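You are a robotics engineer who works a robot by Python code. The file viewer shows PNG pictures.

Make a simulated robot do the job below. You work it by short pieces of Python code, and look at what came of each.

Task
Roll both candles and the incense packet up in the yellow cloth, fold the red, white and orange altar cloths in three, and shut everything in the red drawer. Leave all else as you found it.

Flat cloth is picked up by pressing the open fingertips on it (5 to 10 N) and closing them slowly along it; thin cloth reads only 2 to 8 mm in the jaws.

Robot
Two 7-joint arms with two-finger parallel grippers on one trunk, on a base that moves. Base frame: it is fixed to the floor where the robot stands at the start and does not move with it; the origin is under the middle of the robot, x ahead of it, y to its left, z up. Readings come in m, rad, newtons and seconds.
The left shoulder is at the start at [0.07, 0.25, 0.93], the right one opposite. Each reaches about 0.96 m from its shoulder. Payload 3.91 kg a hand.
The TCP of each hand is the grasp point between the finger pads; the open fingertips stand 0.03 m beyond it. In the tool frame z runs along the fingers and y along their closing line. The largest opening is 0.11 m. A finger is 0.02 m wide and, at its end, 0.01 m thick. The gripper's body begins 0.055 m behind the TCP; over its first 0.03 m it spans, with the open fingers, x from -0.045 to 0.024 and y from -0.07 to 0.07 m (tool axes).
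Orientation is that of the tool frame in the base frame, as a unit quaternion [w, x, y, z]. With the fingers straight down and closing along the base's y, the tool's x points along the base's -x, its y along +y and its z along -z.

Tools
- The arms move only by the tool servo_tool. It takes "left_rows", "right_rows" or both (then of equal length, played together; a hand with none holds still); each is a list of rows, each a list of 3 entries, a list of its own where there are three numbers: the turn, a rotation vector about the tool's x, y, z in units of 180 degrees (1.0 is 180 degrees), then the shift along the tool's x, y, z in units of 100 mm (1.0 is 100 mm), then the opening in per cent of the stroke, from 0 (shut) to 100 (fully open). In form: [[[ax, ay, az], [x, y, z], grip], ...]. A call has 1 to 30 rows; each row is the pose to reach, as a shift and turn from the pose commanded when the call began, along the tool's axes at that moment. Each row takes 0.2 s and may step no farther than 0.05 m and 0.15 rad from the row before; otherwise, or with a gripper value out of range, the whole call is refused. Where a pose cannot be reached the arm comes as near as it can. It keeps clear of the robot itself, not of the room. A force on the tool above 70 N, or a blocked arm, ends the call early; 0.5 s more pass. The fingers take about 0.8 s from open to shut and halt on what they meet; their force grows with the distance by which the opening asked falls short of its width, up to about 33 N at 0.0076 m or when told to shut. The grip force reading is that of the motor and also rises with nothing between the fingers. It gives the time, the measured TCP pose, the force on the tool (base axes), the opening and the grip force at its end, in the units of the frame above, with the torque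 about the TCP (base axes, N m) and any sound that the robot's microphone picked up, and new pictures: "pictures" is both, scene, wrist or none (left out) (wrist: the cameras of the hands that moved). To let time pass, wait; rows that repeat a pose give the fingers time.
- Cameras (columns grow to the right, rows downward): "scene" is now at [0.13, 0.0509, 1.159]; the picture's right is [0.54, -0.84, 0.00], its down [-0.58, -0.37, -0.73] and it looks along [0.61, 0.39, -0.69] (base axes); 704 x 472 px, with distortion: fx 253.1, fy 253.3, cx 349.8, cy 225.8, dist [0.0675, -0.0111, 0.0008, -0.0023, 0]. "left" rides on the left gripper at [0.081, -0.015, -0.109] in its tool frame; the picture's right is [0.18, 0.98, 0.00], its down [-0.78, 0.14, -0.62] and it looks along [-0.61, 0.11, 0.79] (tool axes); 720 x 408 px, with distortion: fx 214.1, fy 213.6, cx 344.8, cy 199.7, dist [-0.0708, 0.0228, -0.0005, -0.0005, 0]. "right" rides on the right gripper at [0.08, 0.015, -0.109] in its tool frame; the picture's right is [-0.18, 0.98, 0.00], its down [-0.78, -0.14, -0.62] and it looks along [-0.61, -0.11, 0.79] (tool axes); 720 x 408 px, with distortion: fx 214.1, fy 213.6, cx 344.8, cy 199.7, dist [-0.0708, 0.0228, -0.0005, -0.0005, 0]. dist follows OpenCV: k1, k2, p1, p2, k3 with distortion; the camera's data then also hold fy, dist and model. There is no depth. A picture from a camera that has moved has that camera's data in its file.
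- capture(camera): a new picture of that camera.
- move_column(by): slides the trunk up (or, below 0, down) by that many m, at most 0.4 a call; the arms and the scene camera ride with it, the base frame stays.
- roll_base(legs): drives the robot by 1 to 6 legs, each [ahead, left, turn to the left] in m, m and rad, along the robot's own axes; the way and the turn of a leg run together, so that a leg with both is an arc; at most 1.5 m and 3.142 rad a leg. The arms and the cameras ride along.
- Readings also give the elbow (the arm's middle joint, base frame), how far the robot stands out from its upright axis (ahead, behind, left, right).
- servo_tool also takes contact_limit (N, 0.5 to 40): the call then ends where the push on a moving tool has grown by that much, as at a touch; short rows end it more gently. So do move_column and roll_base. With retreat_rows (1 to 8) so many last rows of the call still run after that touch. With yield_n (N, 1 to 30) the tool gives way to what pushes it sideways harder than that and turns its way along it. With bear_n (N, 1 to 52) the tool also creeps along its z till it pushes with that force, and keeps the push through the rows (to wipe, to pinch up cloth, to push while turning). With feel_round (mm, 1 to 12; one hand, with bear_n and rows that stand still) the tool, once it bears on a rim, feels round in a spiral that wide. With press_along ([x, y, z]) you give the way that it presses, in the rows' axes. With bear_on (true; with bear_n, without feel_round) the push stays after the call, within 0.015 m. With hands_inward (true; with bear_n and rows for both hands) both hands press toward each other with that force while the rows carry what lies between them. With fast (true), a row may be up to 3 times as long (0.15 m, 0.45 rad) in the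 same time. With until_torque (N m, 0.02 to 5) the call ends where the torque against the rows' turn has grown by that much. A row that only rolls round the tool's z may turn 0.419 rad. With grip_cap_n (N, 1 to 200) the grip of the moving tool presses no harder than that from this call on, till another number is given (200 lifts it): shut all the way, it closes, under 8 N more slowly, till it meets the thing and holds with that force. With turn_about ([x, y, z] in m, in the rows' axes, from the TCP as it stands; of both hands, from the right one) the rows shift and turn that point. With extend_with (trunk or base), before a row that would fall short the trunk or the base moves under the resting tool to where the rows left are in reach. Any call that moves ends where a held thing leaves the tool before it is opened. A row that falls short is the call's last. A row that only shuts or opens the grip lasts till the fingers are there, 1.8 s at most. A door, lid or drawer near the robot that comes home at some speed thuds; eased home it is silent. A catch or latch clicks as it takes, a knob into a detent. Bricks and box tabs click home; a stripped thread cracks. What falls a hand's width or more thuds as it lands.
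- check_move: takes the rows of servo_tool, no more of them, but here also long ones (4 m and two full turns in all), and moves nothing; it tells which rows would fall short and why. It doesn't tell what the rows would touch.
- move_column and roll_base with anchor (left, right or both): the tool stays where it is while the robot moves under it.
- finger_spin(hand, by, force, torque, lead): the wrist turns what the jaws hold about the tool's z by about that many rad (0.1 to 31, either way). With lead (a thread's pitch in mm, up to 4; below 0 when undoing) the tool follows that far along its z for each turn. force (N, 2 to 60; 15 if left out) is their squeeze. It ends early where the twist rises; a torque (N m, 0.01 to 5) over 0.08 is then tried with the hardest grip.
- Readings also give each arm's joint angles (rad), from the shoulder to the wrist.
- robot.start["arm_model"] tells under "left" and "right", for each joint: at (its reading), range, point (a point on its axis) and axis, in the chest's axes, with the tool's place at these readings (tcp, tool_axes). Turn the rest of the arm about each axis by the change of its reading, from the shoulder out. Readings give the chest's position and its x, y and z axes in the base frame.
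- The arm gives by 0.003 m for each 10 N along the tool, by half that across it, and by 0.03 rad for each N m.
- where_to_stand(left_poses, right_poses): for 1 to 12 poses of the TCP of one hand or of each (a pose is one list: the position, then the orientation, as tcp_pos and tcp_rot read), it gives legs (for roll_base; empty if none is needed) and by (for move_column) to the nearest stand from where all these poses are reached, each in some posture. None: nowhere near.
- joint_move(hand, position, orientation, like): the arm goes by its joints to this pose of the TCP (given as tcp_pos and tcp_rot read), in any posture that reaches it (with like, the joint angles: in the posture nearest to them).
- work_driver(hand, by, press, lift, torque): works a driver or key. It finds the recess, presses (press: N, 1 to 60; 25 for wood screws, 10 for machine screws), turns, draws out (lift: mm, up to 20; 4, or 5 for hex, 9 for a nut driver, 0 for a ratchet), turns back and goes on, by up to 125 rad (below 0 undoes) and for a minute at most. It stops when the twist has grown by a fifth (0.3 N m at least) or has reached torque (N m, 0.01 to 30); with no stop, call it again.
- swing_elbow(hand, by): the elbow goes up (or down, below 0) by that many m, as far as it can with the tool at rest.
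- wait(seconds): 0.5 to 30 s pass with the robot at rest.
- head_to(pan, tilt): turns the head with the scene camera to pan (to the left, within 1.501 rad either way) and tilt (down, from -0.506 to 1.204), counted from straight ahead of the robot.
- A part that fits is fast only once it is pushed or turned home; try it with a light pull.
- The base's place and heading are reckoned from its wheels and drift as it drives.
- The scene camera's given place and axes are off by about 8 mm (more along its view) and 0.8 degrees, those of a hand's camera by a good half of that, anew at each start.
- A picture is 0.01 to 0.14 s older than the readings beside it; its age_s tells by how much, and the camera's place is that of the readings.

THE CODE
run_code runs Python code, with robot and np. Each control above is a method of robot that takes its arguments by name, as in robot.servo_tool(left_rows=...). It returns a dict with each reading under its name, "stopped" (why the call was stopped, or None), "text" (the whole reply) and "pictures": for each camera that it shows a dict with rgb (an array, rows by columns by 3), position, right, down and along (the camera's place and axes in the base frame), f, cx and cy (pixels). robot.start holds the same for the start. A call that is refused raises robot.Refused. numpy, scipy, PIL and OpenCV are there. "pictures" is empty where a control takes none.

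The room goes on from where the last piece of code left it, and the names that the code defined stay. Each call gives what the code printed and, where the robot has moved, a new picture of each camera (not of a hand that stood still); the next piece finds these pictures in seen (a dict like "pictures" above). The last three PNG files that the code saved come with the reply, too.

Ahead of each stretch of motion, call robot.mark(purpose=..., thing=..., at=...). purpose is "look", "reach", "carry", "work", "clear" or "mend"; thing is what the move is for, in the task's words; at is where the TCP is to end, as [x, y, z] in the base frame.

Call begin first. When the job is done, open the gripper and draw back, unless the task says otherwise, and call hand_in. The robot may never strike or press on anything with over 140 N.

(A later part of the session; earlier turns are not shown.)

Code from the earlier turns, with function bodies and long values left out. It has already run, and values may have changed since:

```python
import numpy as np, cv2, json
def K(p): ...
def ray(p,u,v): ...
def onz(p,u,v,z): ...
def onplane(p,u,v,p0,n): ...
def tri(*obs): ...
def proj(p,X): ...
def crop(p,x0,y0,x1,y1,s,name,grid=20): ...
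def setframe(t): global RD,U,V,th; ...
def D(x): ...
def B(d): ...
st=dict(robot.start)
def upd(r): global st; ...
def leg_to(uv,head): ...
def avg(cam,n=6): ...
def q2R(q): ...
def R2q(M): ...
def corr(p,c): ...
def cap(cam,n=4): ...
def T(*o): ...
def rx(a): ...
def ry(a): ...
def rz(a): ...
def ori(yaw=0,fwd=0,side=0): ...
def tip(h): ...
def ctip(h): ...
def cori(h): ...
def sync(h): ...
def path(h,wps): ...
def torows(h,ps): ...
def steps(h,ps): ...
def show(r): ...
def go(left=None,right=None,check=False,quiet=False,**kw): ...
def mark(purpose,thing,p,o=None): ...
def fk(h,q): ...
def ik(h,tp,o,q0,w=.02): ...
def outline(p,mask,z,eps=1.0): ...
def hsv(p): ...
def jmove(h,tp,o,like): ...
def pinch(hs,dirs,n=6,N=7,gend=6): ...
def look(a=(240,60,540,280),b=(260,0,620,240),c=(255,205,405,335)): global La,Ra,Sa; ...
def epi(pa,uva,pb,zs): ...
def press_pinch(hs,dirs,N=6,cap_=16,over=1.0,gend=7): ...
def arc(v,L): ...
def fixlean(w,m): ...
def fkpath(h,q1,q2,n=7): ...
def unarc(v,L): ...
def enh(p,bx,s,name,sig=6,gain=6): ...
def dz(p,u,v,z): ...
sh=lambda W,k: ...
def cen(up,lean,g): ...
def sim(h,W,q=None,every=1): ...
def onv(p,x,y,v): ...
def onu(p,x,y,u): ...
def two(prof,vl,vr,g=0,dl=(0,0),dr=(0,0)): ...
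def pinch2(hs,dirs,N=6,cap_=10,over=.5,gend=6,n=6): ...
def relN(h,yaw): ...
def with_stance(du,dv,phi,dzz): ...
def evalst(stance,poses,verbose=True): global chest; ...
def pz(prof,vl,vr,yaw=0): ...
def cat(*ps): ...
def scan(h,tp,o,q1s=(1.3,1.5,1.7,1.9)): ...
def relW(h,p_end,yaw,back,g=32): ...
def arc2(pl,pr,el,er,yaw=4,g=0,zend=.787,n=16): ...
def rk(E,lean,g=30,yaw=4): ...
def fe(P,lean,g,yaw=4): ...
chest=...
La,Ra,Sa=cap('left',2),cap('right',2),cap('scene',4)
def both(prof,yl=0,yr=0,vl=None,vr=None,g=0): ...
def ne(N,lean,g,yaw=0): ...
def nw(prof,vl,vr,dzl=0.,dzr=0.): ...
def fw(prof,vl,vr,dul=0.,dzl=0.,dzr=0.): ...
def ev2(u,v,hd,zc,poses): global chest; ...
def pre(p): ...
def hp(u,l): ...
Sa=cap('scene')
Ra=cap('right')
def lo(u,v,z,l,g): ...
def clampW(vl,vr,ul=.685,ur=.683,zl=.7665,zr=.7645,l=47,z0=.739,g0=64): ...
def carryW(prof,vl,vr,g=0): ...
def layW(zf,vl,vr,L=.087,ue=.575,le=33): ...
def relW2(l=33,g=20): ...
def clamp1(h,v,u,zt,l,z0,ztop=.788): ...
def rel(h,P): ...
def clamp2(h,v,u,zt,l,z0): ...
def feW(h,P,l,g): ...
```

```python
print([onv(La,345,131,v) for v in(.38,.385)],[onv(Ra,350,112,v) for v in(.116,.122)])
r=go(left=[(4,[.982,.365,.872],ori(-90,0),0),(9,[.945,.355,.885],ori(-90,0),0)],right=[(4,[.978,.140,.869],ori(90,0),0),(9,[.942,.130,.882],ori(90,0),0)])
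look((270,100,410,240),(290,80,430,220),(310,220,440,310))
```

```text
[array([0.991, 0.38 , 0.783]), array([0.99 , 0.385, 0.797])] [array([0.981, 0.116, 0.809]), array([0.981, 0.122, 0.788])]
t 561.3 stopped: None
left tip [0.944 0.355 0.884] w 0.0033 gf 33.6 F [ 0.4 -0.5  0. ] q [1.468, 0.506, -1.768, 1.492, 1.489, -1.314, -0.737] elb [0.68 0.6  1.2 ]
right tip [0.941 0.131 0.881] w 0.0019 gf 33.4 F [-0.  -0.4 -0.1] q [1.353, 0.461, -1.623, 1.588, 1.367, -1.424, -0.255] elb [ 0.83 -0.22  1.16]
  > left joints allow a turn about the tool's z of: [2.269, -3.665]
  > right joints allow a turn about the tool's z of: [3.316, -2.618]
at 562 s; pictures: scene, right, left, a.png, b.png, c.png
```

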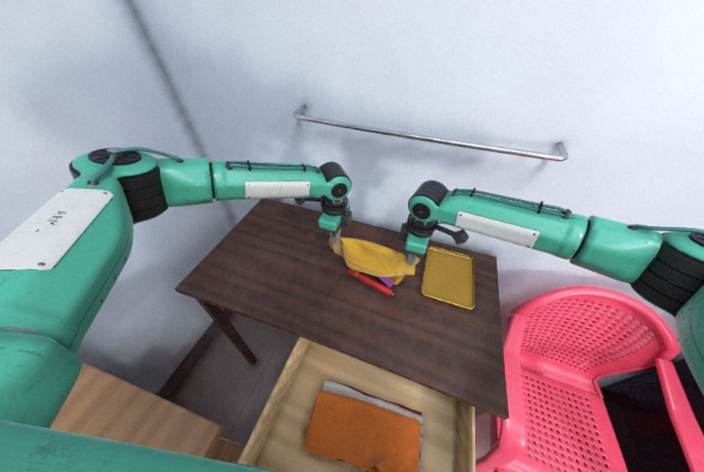

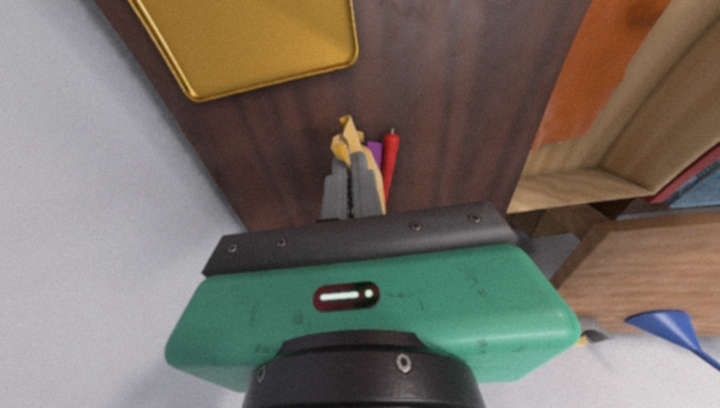

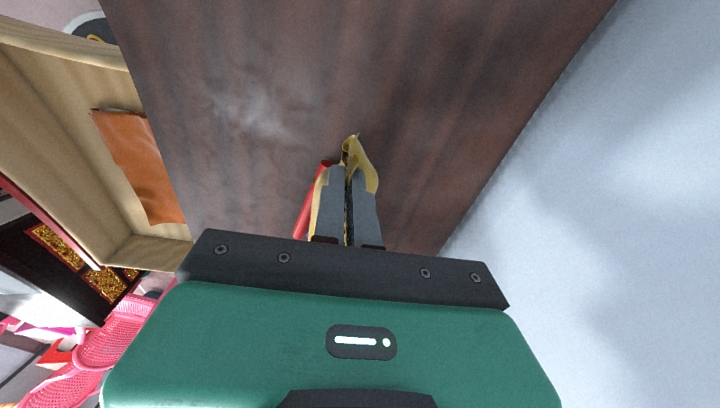

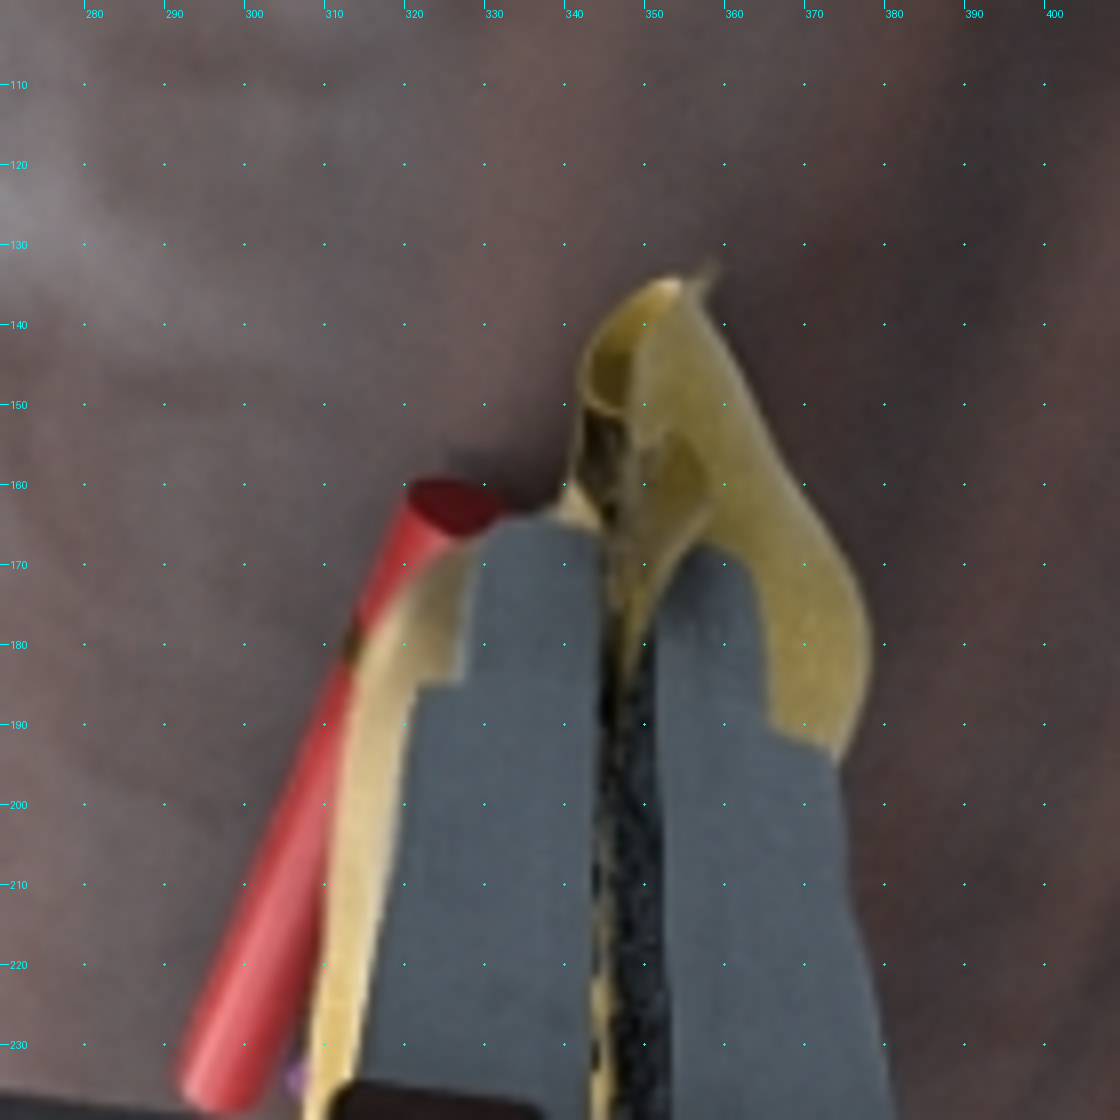

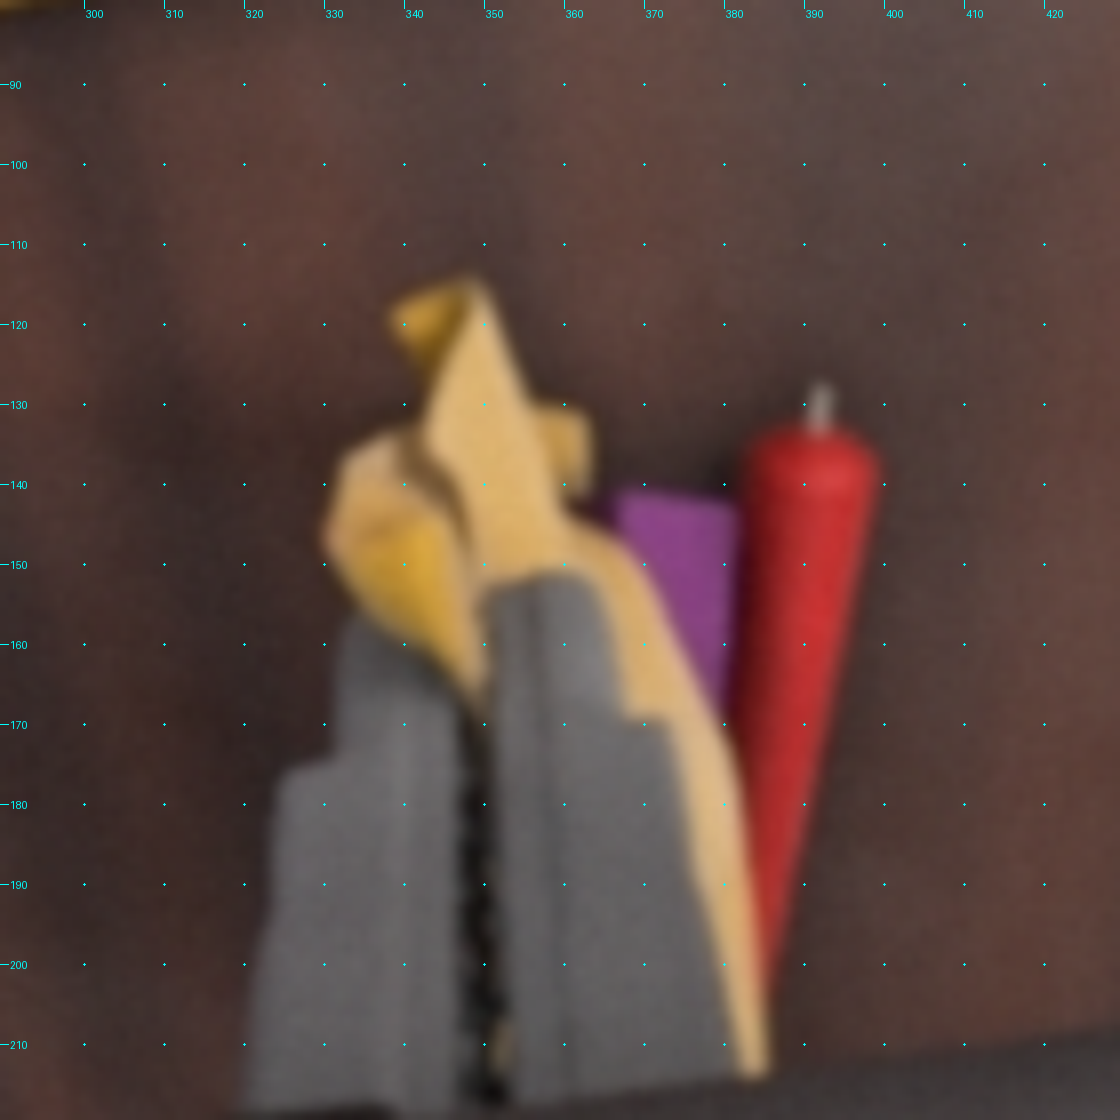

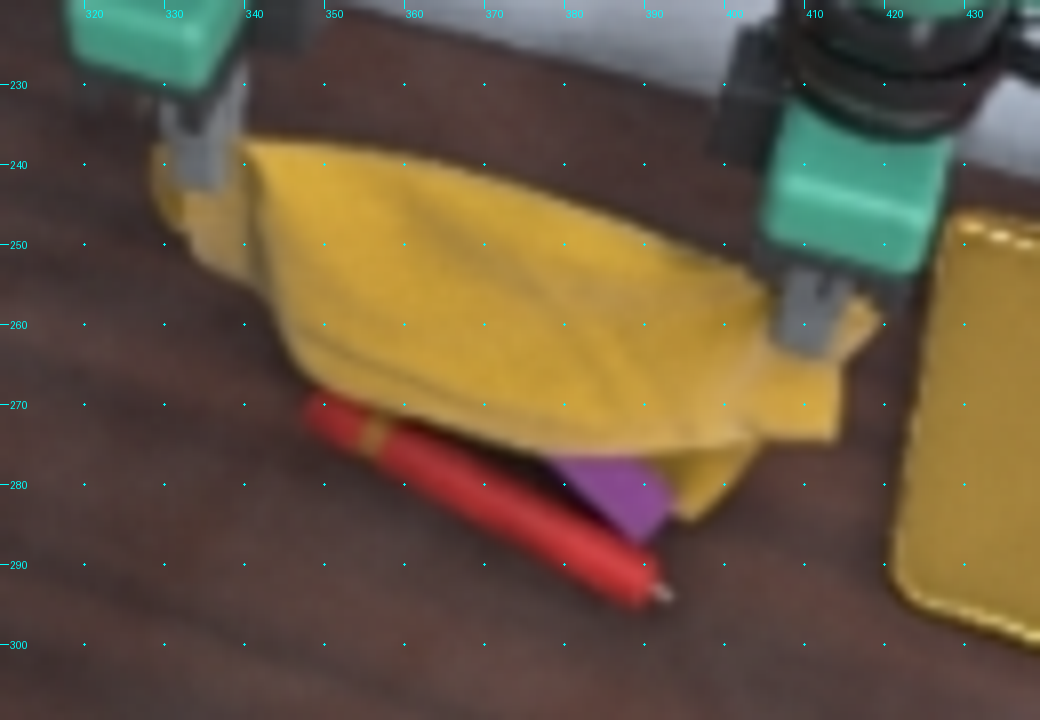

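```python
S=cap('scene',8);La=cap('left',8);Ra=cap('right',8)
crop(S,315,225,435,305,10,'c.png',10)
enh(S,(315,225,435,305),10,'b.png',sig=6,gain=5)
enh(La,(285,120,395,245),9,'a.png',sig=6,gain=4)
print('candle',[dz(S,*p,.77) for p in((348,270),(391,293))],'L cam',dz(La,326,163,.77),dz(La,297,236,.77),'R cam',dz(Ra,391,136,.77))
print('packet',[dz(Ra,*p,.775) for p in((367,141),(381,143))],[dz(S,*p,.775) for p in((389,287),(394,282),(378,276))])
print('corner',T((S,395,284),(Ra,362,131)))
print(st['left_force'],st['right_force'])
```

```text
candle [array([0.928, 0.31 , 0.77 ]), array([0.894, 0.16 , 0.77 ])] L cam [0.93  0.303 0.77 ] [0.899 0.156 0.77 ] R cam [0.892 0.166 0.77 ]
packet [array([0.922, 0.165, 0.775]), array([0.905, 0.171, 0.775])] [array([0.909, 0.17 , 0.775]), array([0.931, 0.159, 0.775]), array([0.935, 0.211, 0.775])]
corner (array([0.927, 0.154, 0.77 ]), [0.0012, 0.0012])
[0.5, -0.4, 0.0] [0.1, -0.4, -0.1]
at 562 s; pictures: c.png, b.png, a.png
```

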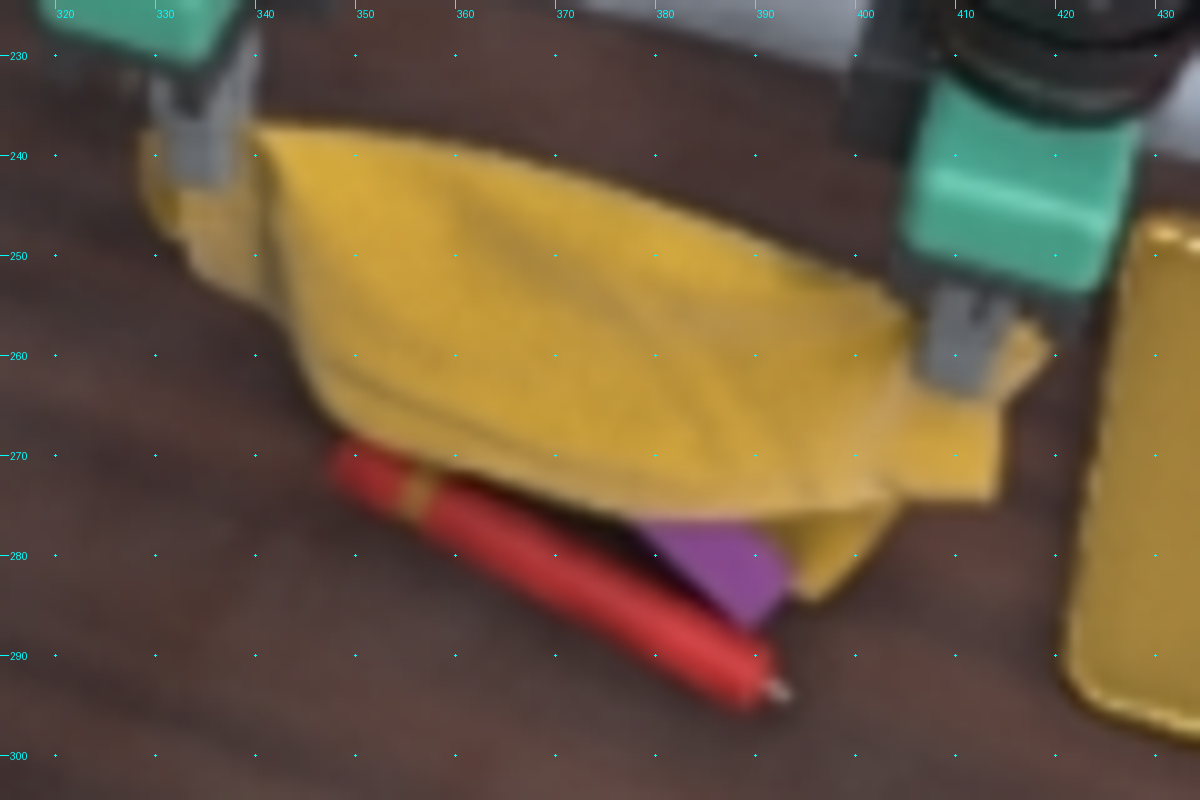

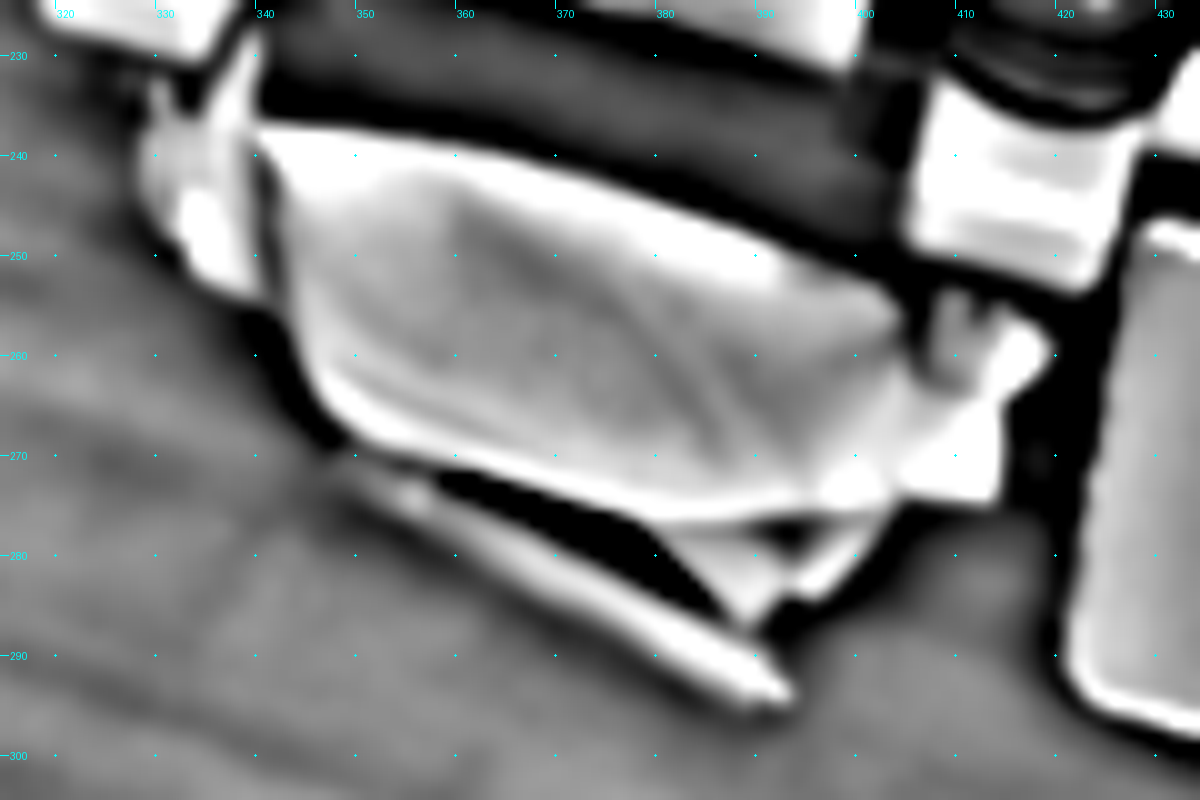

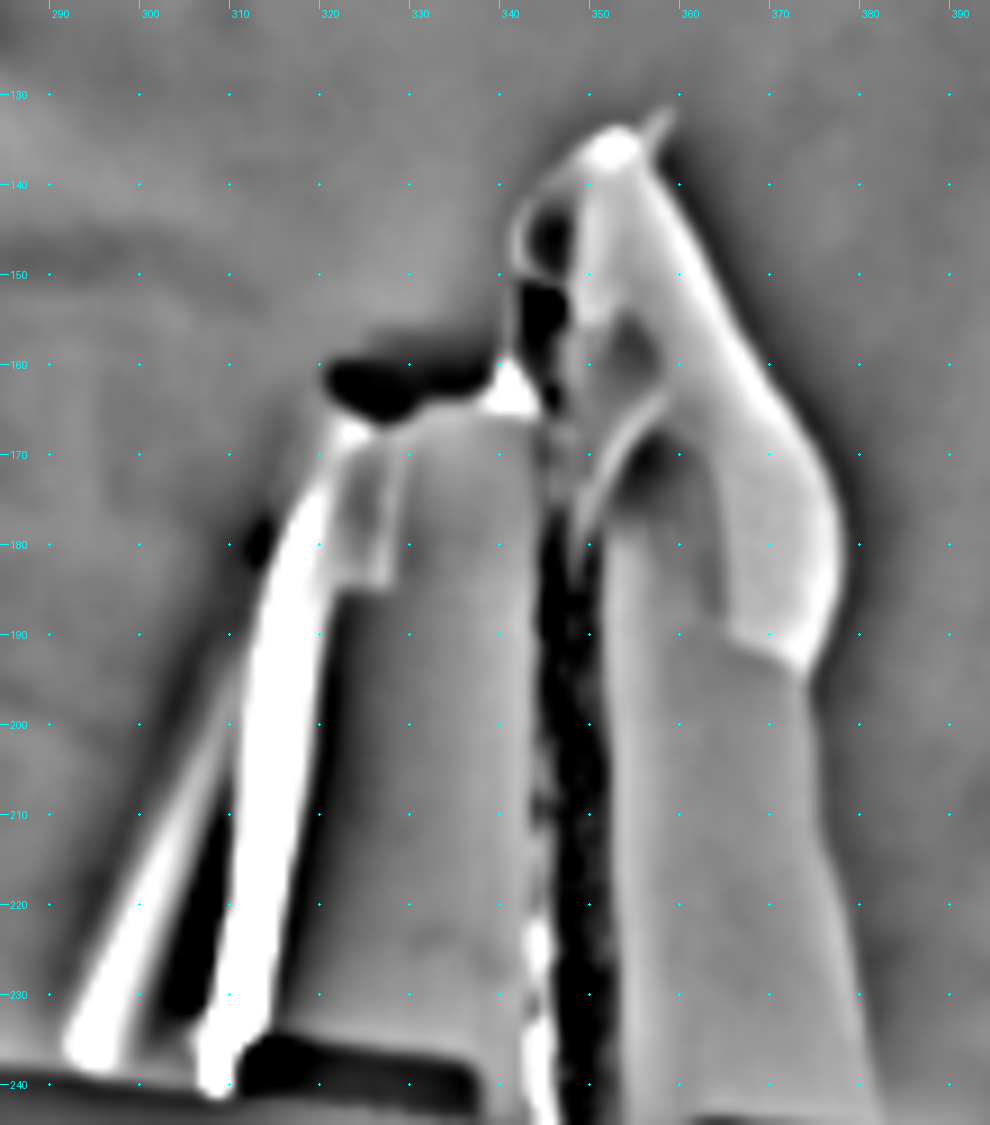

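```python
chest0=chest
c0=D(list(st['robot x, y, heading'][:2])+[0]);h0=np.degrees(st['robot x, y, heading'][2]-.2987);print(c0,h0)
P=pz([(.96,.762,0),(.96,.762,12),(.80,1.06,0),(.67,.87,0),(.76,.77,30),(.695,.758,58),(.62,.765,50)],.645,.42)
for hd,zc in ((h0,1.241),(20,1.241),(25,1.241)):
    print(hd,zc);ev2(c0[0],c0[1],hd,zc,P)
```

```text
[0.334 0.109 0.   ] 9.814767030591
9.814767030591 1.241
   l (1.1 0.7 0.9 -1.3|1.09) (1.1 0.8 1.1 -1.0|1.10) (1.5 1.2 1.8 -1.7|1.23) (1.2 1.5 2.0 -1.2|1.22) (1.2 1.4 1.9 -0.5|1.19) (0.9 1.4 1.9 -0.7|1.19) (0.9 1.6 2.0 -0.6|1.22)
   r (1.2 -0.4 0.5 -1.2|1.09!) (1.1 -0.4 0.6 -1.2|1.08!) (1.4 -0.3 1.2 -1.9|1.18) (1.0 -0.3 1.4 -1.7|1.05) (1.0 -0.3 1.3 -1.6|1.02) (0.5 -0.4 1.2 -1.7|0.91) (0.3 -0.4 1.3 -1.8|0.89!)
20 1.241
   l (1.1 0.3 0.6 -1.3|1.09) (1.1 0.5 0.9 -1.1|1.08) (1.5 0.9 1.6 -1.7|1.22) (1.2 1.2 1.9 -1.3|1.19) (1.3 1.1 1.8 -0.5|1.17) (0.8 1.3 1.8 -0.5|1.15) (0.8 1.4 2.0 -0.4|1.18)
   r (1.1 -0.2 0.6 -1.4|1.07) (1.1 -0.1 0.8 -1.3|1.06) (1.4 -0.0 1.4 -1.9|1.18) (1.1 -0.1 1.6 -1.7|1.05) (1.0 -0.1 1.4 -1.6|1.02) (0.8 -0.3 1.3 -1.9|0.98) (0.5 -0.3 1.4 -2.0|0.91)
25 1.241
   l (1.2 0.1 0.3 -1.3|1.09) (1.1 0.3 0.8 -1.1|1.08) (1.5 0.8 1.6 -1.8|1.21) (1.3 1.1 1.9 -1.3|1.18) (1.3 1.0 1.7 -0.6|1.17) (0.6 1.2 1.8 -0.3|1.11) (0.7 1.3 2.0 -0.3|1.16)
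   r (1.1 -0.0 0.8 -1.4|1.06) (1.1 0.0 1.0 -1.3|1.06) (1.4 0.1 1.5 -1.9|1.18) (1.1 -0.0 1.6 -1.7|1.05) (1.0 -0.0 1.5 -1.7|1.02) (0.7 -0.2 1.4 -2.0|0.95) (0.4 -0.2 1.4 -2.0|0.89)
at 562 s; pictures: none, as the robot has not moved
```

```python
mark('mend','yellow cloth: draw it off the candles and packet',[.965,.48,.885],ori(-90,0))
W=dict(left=[(5,[.965,.39,.884],ori(-90,0),0),(12,[.972,.47,.886],ori(-90,0),0)],right=[(5,[.962,.165,.879],ori(90,0),0),(12,[.969,.245,.879],ori(90,0),0)])
r=go(**W)
look((270,100,410,240),(290,40,450,220),(270,205,420,305))
```

```text
t 565.1 stopped: None
left tip [0.971 0.471 0.884] w 0.0033 gf 33.6 F [ 0.5 -0.5 -0.2] q [1.466, 0.63, -1.751, 1.353, 1.531, -1.309, -1.007] elb [0.65 0.64 1.2 ]
right tip [0.968 0.246 0.878] w 0.0019 gf 33.0 F [ 0.  -0.3 -0.3] q [1.354, 0.161, -1.606, 1.244, 1.386, -1.436, -0.302] elb [ 0.84 -0.1   1.16]
  > left joints allow a turn about the tool's z of: [1.92, -4.014]
  > right joints allow a turn about the tool's z of: [3.316, -2.618]
at 565 s; pictures: scene, right, left, a.png, b.png, c.png
```

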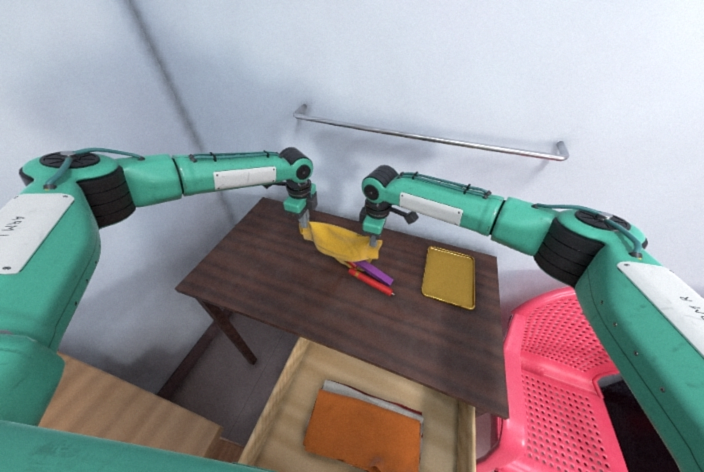

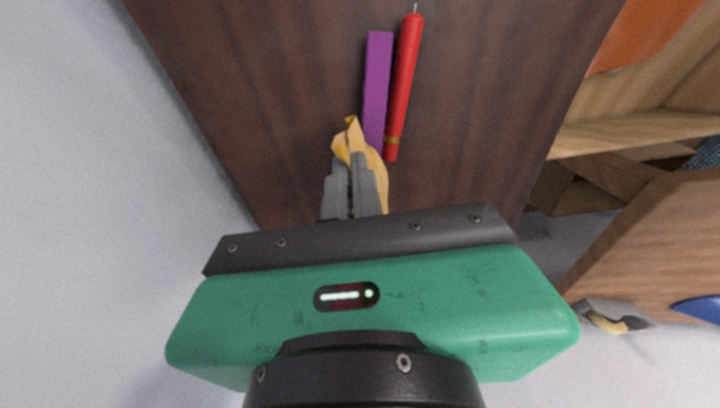

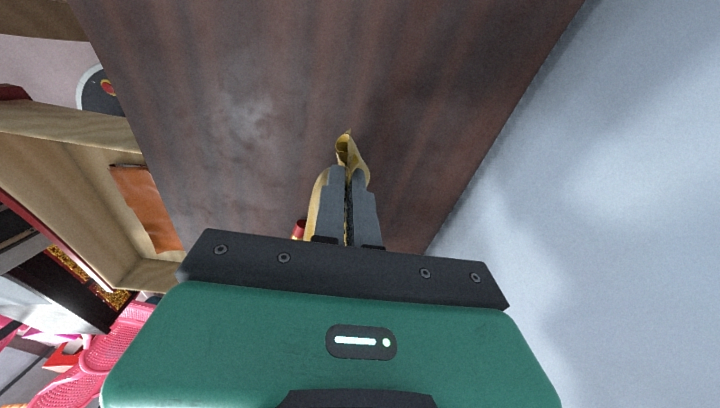

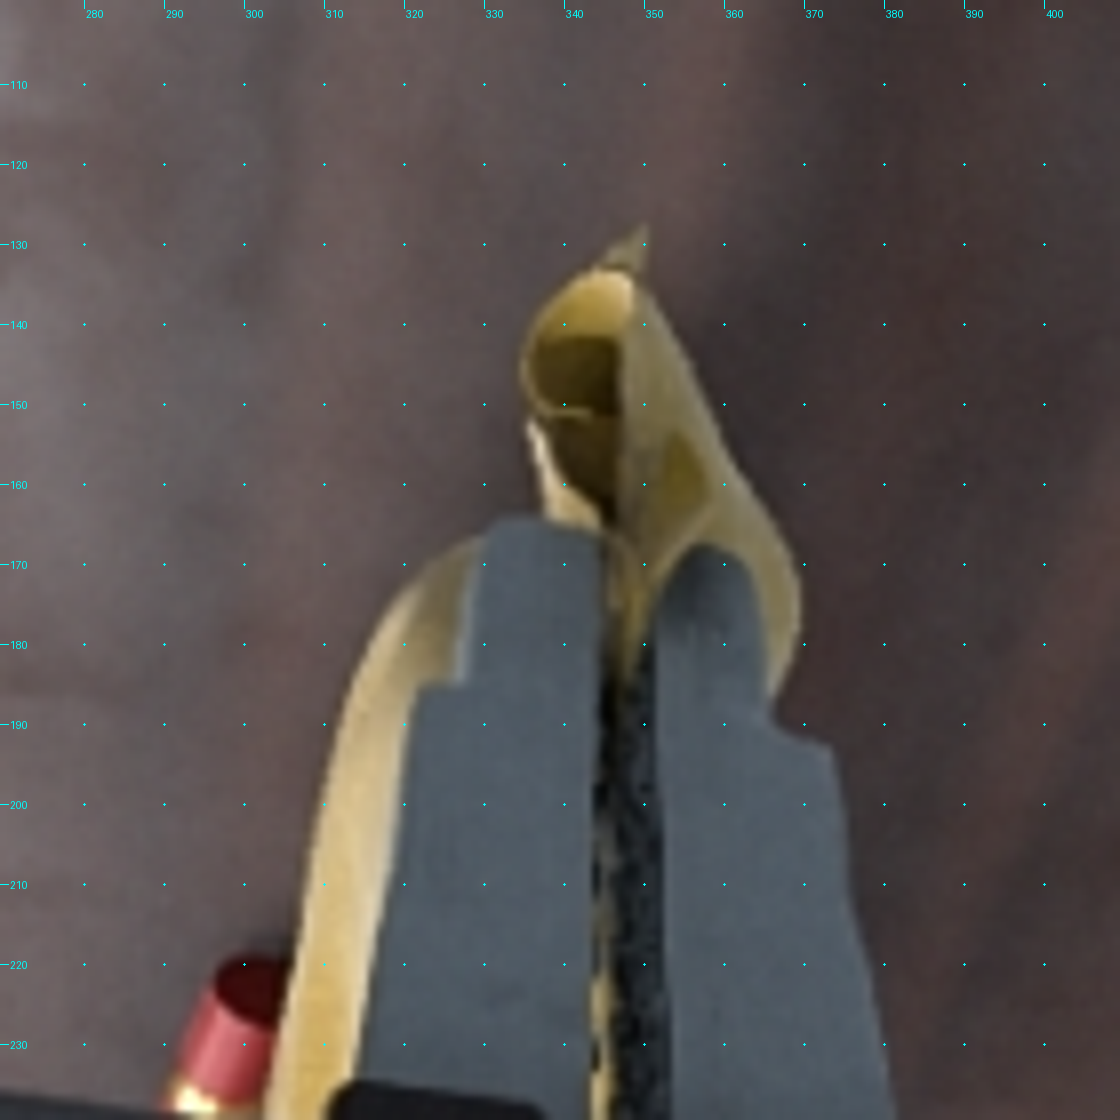

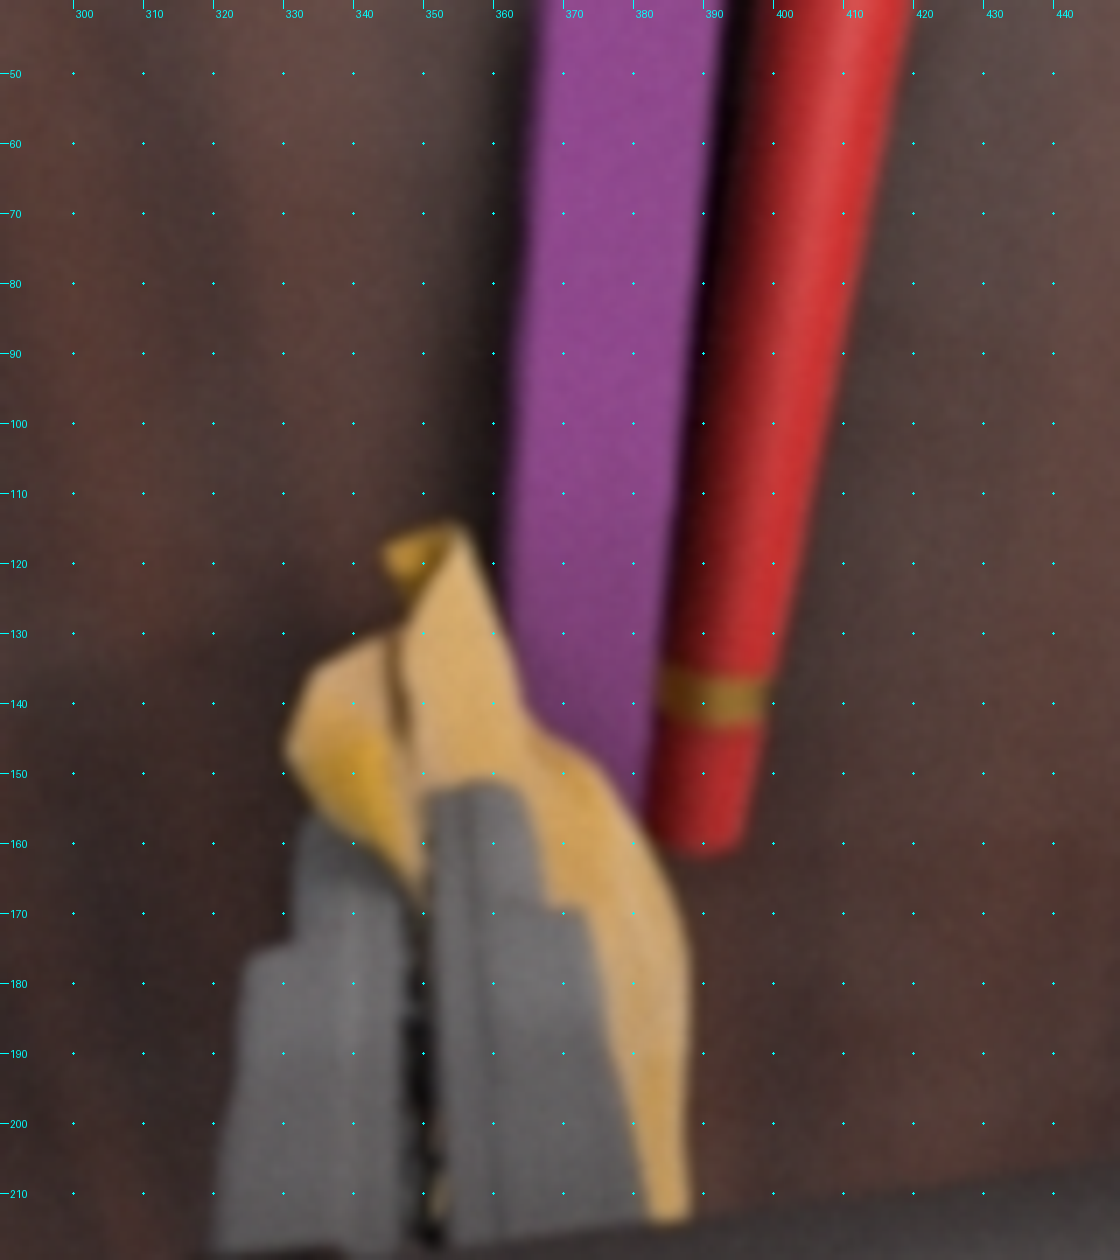

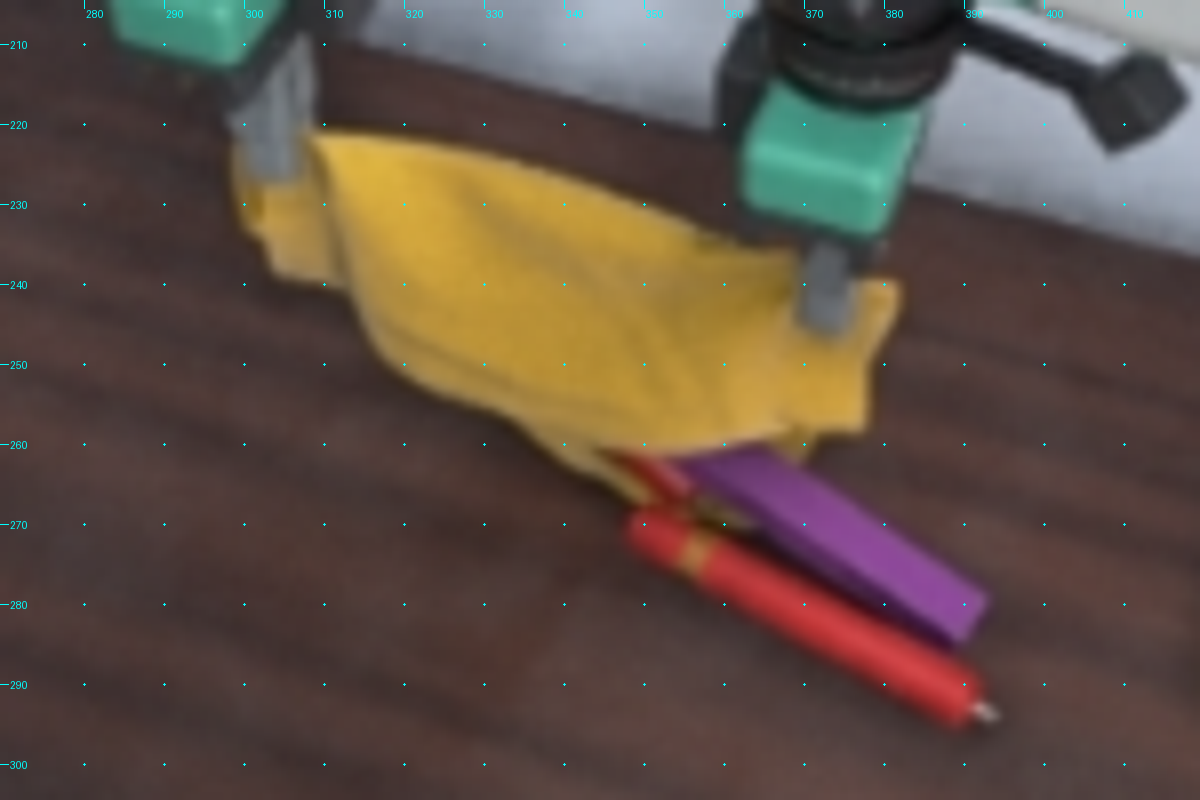

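```python
print([n for n in ('proj','project','px','topx') if n in globals()])
import cv2
def prj(p,P):
    X=B(np.array(P,float))-np.array(p['position']);x=np.array([X@np.array(p['right']),X@np.array(p['down']),X@np.array(p['along'])])
    K=np.array([[p['f'],0,p['cx']],[0,p.get('fy',p['f']),p['cy']],[0,0,1]])
    return cv2.projectPoints(x.reshape(1,3),np.zeros(3),np.zeros(3),K,np.array(p['dist'],float))[0].ravel().round(1)
for P in ((.971,.471,.884),(.971,.485,.82),(.971,.485,.785),(.968,.246,.878),(.968,.22,.82),(.968,.22,.785),(.95,.36,.80),(.95,.36,.77)): print(P,prj(Sa,P))
print('L tail',T((La,350,128),(Sa,304,238)),'loop',T((La,346,134),(Sa,301,234)))
print('R S corner',T((Ra,355,115),(Sa,378,258)),'R2',T((Ra,345,119),(Sa,371,259)))
print('packet',[dz(Ra,*p,.775) for p in((368,32),(393,32),(362,120),(384,120))])
print('candle',[dz(Ra,*p,.77) for p in((413,16),(389,160),(403,17),(424,19))])
enh(Sa,(290,210,400,300),11,'b.png',sig=6,gain=5)
```

```text
['proj', 'px']
(0.971, 0.471, 0.884) [305.1 224.2]
(0.971, 0.485, 0.82) [303.5 236.4]
(0.971, 0.485, 0.785) [304.7 243.1]
(0.968, 0.246, 0.878) [372.9 244.5]
(0.968, 0.22, 0.82) [379.5 258.6]
(0.968, 0.22, 0.785) [378.5 265.1]
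(0.95, 0.36, 0.8) [336.  254.7]
(0.95, 0.36, 0.77) [336.2 260.2]
L tail (array([0.974, 0.484, 0.811]), [0.0022, 0.0022]) loop (array([0.969, 0.488, 0.837]), [0.0034, 0.0034])
R S corner (array([0.958, 0.225, 0.835]), [0.0015, 0.0015]) R2 (array([0.97 , 0.244, 0.8  ]), [0.0041, 0.0041])
packet [array([0.934, 0.169, 0.775]), array([0.911, 0.173, 0.775]), array([0.951, 0.252, 0.775]), array([0.926, 0.256, 0.775])]
candle [array([0.891, 0.164, 0.77 ]), array([0.923, 0.313, 0.77 ]), array([0.9  , 0.164, 0.77 ]), array([0.88 , 0.168, 0.77 ])]
at 565 s; pictures: b.png
```

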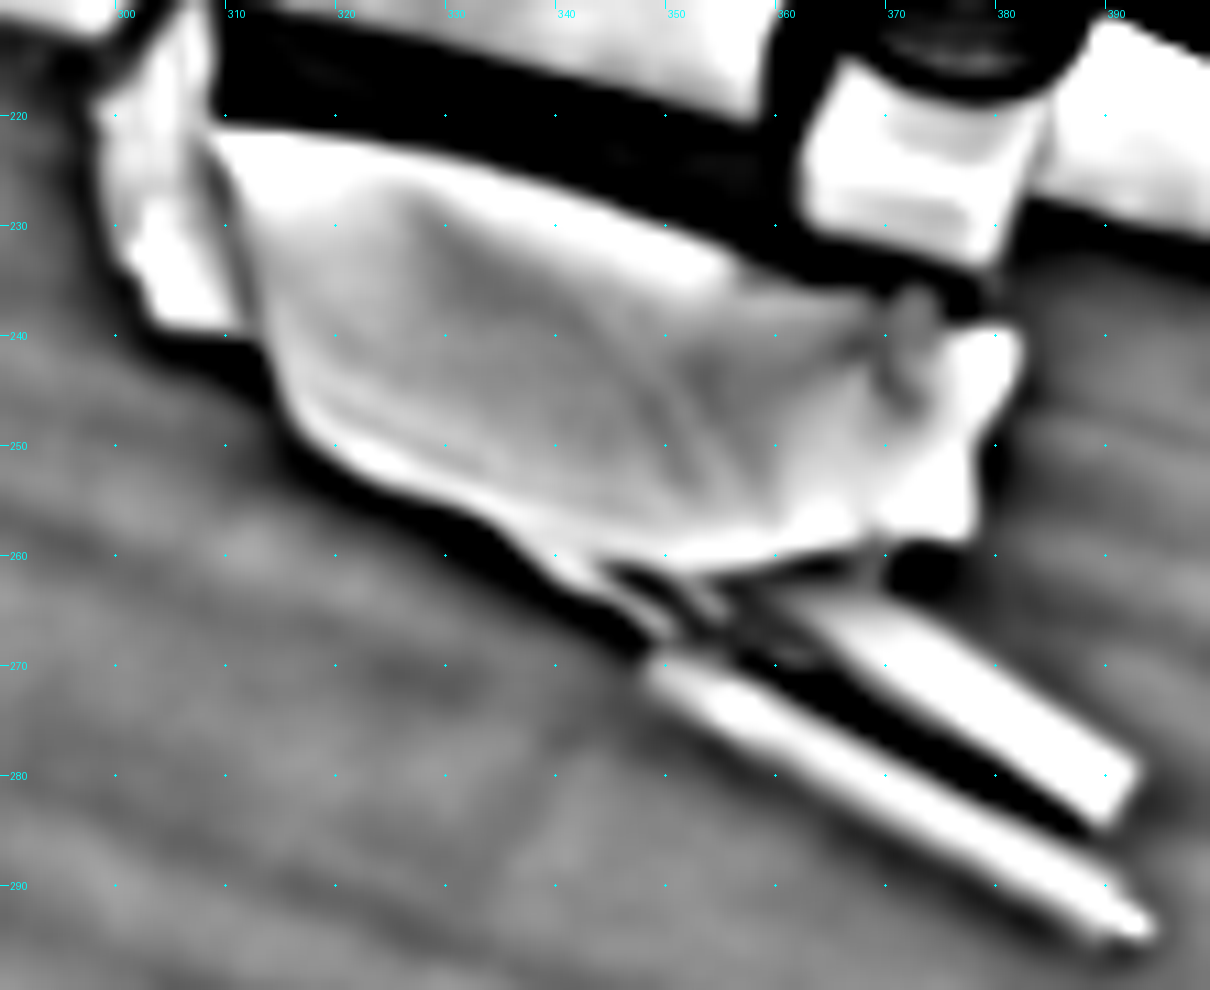

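```python
P=pz([(.83,.88,0),(.92,.772,0),(.92,.772,-10),(.85,.765,0),(.86,.95,0),(1.0,.775,10),(1.0,.762,0),(.75,.762,0)],.60,.375)
for hd,zc in ((h0,1.241),(h0,1.17),(19,1.241),(19,1.19)):
    print(hd,zc);ev2(c0[0],c0[1],hd,zc,P)
```

```text
9.814767030591 1.241
   l (1.2 1.1 1.7 -1.4|1.18) (1.1 0.8 1.2 -1.3|1.11) (1.1 0.7 1.1 -1.5|1.10) (1.1 1.0 1.5 -1.2|1.13) (1.3 1.0 1.7 -1.5|1.19) (1.1 0.7 1.0 -1.1|1.10) (1.1 0.5 0.8 -1.3|1.09) (1.1 1.2 1.8 -1.1|1.16)
   r (1.2 -0.1 1.3 -1.6|1.09) (1.1 -0.2 0.8 -1.4|1.06) (1.1 -0.3 0.5 -1.5|1.07) (1.0 -0.2 1.0 -1.4|1.04) (1.3 -0.1 1.2 -1.7|1.13) (1.1 -0.3 0.5 -1.2|1.09) (1.2 -0.4 0.4 -1.2|1.10!) (1.0 -0.1 1.3 -1.5|1.02)
9.814767030591 1.17
   l (1.3 1.1 1.8 -1.5|1.13) (1.2 0.9 1.3 -1.4|1.07) (1.2 0.7 1.2 -1.6|1.06) (1.2 1.0 1.6 -1.3|1.08) (1.4 1.0 1.7 -1.7|1.14) (1.2 0.7 1.2 -1.2|1.06) (1.2 0.6 1.0 -1.4|1.05) (1.2 1.2 1.9 -1.2|1.11)
   r (1.3 -0.1 1.3 -1.7|1.05) (1.2 -0.2 0.9 -1.5|1.02) (1.2 -0.3 0.7 -1.6|1.02) (1.1 -0.1 1.2 -1.6|1.00) (1.4 -0.1 1.3 -1.8|1.09) (1.2 -0.2 0.7 -1.4|1.04) (1.3 -0.4 0.4 -1.4|1.06!) (1.1 -0.1 1.4 -1.6|0.98)
19 1.241
   l (1.2 0.8 1.6 -1.4|1.15) (1.1 0.5 1.0 -1.3|1.09) (1.1 0.4 0.8 -1.5|1.09) (1.1 0.7 1.3 -1.3|1.10) (1.3 0.8 1.5 -1.6|1.17) (1.1 0.4 0.8 -1.2|1.09) (1.2 0.2 0.4 -1.3|1.09) (1.1 0.9 1.7 -1.2|1.13)
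   r (1.2 0.1 1.4 -1.6|1.09) (1.1 0.0 1.0 -1.4|1.06) (1.1 -0.0 0.9 -1.5|1.05) (1.0 0.1 1.2 -1.5|1.04) (1.3 0.1 1.4 -1.7|1.13) (1.1 -0.0 0.8 -1.3|1.07) (1.1 -0.1 0.6 -1.3|1.07) (1.0 0.0 1.4 -1.5|1.02)
19 1.19
   l (1.3 0.8 1.6 -1.5|1.12) (1.2 0.6 1.1 -1.4|1.06) (1.2 0.5 0.9 -1.6|1.06) (1.2 0.7 1.4 -1.3|1.07) (1.4 0.8 1.5 -1.7|1.14) (1.2 0.4 0.9 -1.2|1.06) (1.2 0.3 0.6 -1.4|1.06) (1.2 1.0 1.7 -1.3|1.10)
   r (1.2 0.1 1.5 -1.7|1.06) (1.1 0.1 1.1 -1.5|1.03) (1.1 0.0 1.0 -1.6|1.02) (1.1 0.1 1.3 -1.5|1.01) (1.3 0.1 1.4 -1.8|1.10) (1.2 0.0 1.0 -1.4|1.04) (1.2 -0.0 0.7 -1.4|1.04) (1.0 0.1 1.5 -1.6|0.99)
at 565 s; pictures: none, as the robot has not moved
```

```python
mark('mend','yellow cloth: lay it down on the free part of the desk',[.91,.61,.775],ori(-90,0))
prof=[(6,.975,.065,.880),(10,.945,.122,.876),(14,.89,.138,.872),(18,.85,.138,.870)]
W=dict(left=[(k,[u+.003,.47+d,z+.004],ori(-90,0),0) for k,u,d,z in prof],right=[(k,[u,.245+d,z],ori(90,0),0) for k,u,d,z in prof])
go(**W,check=True)
r=go(**W)
look((270,100,410,240),(290,20,450,220),(230,205,410,315))
```

```text
left steps 0.018 0.0
right steps 0.018 0.0
every row is in reach
t 569.2 stopped: None
left tip [0.852 0.608 0.872] w 0.0033 gf 32.8 F [ 0.7 -0.4  0. ] q [1.442, 1.035, -1.778, 1.623, 1.478, -1.251, -1.133] elb [0.52 0.74 1.21]
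right tip [0.849 0.384 0.869] w 0.0019 gf 32.6 F [ 0.2 -0.3  0. ] q [1.316, -0.138, -1.646, 1.192, 1.344, -1.44, -0.047] elb [0.81 0.02 1.14]
  > left joints allow a turn about the tool's z of: [1.745, -4.014]
  > right joints allow a turn about the tool's z of: [3.142, -2.967]
at 569 s; pictures: scene, right, left, a.png, b.png, c.png
```

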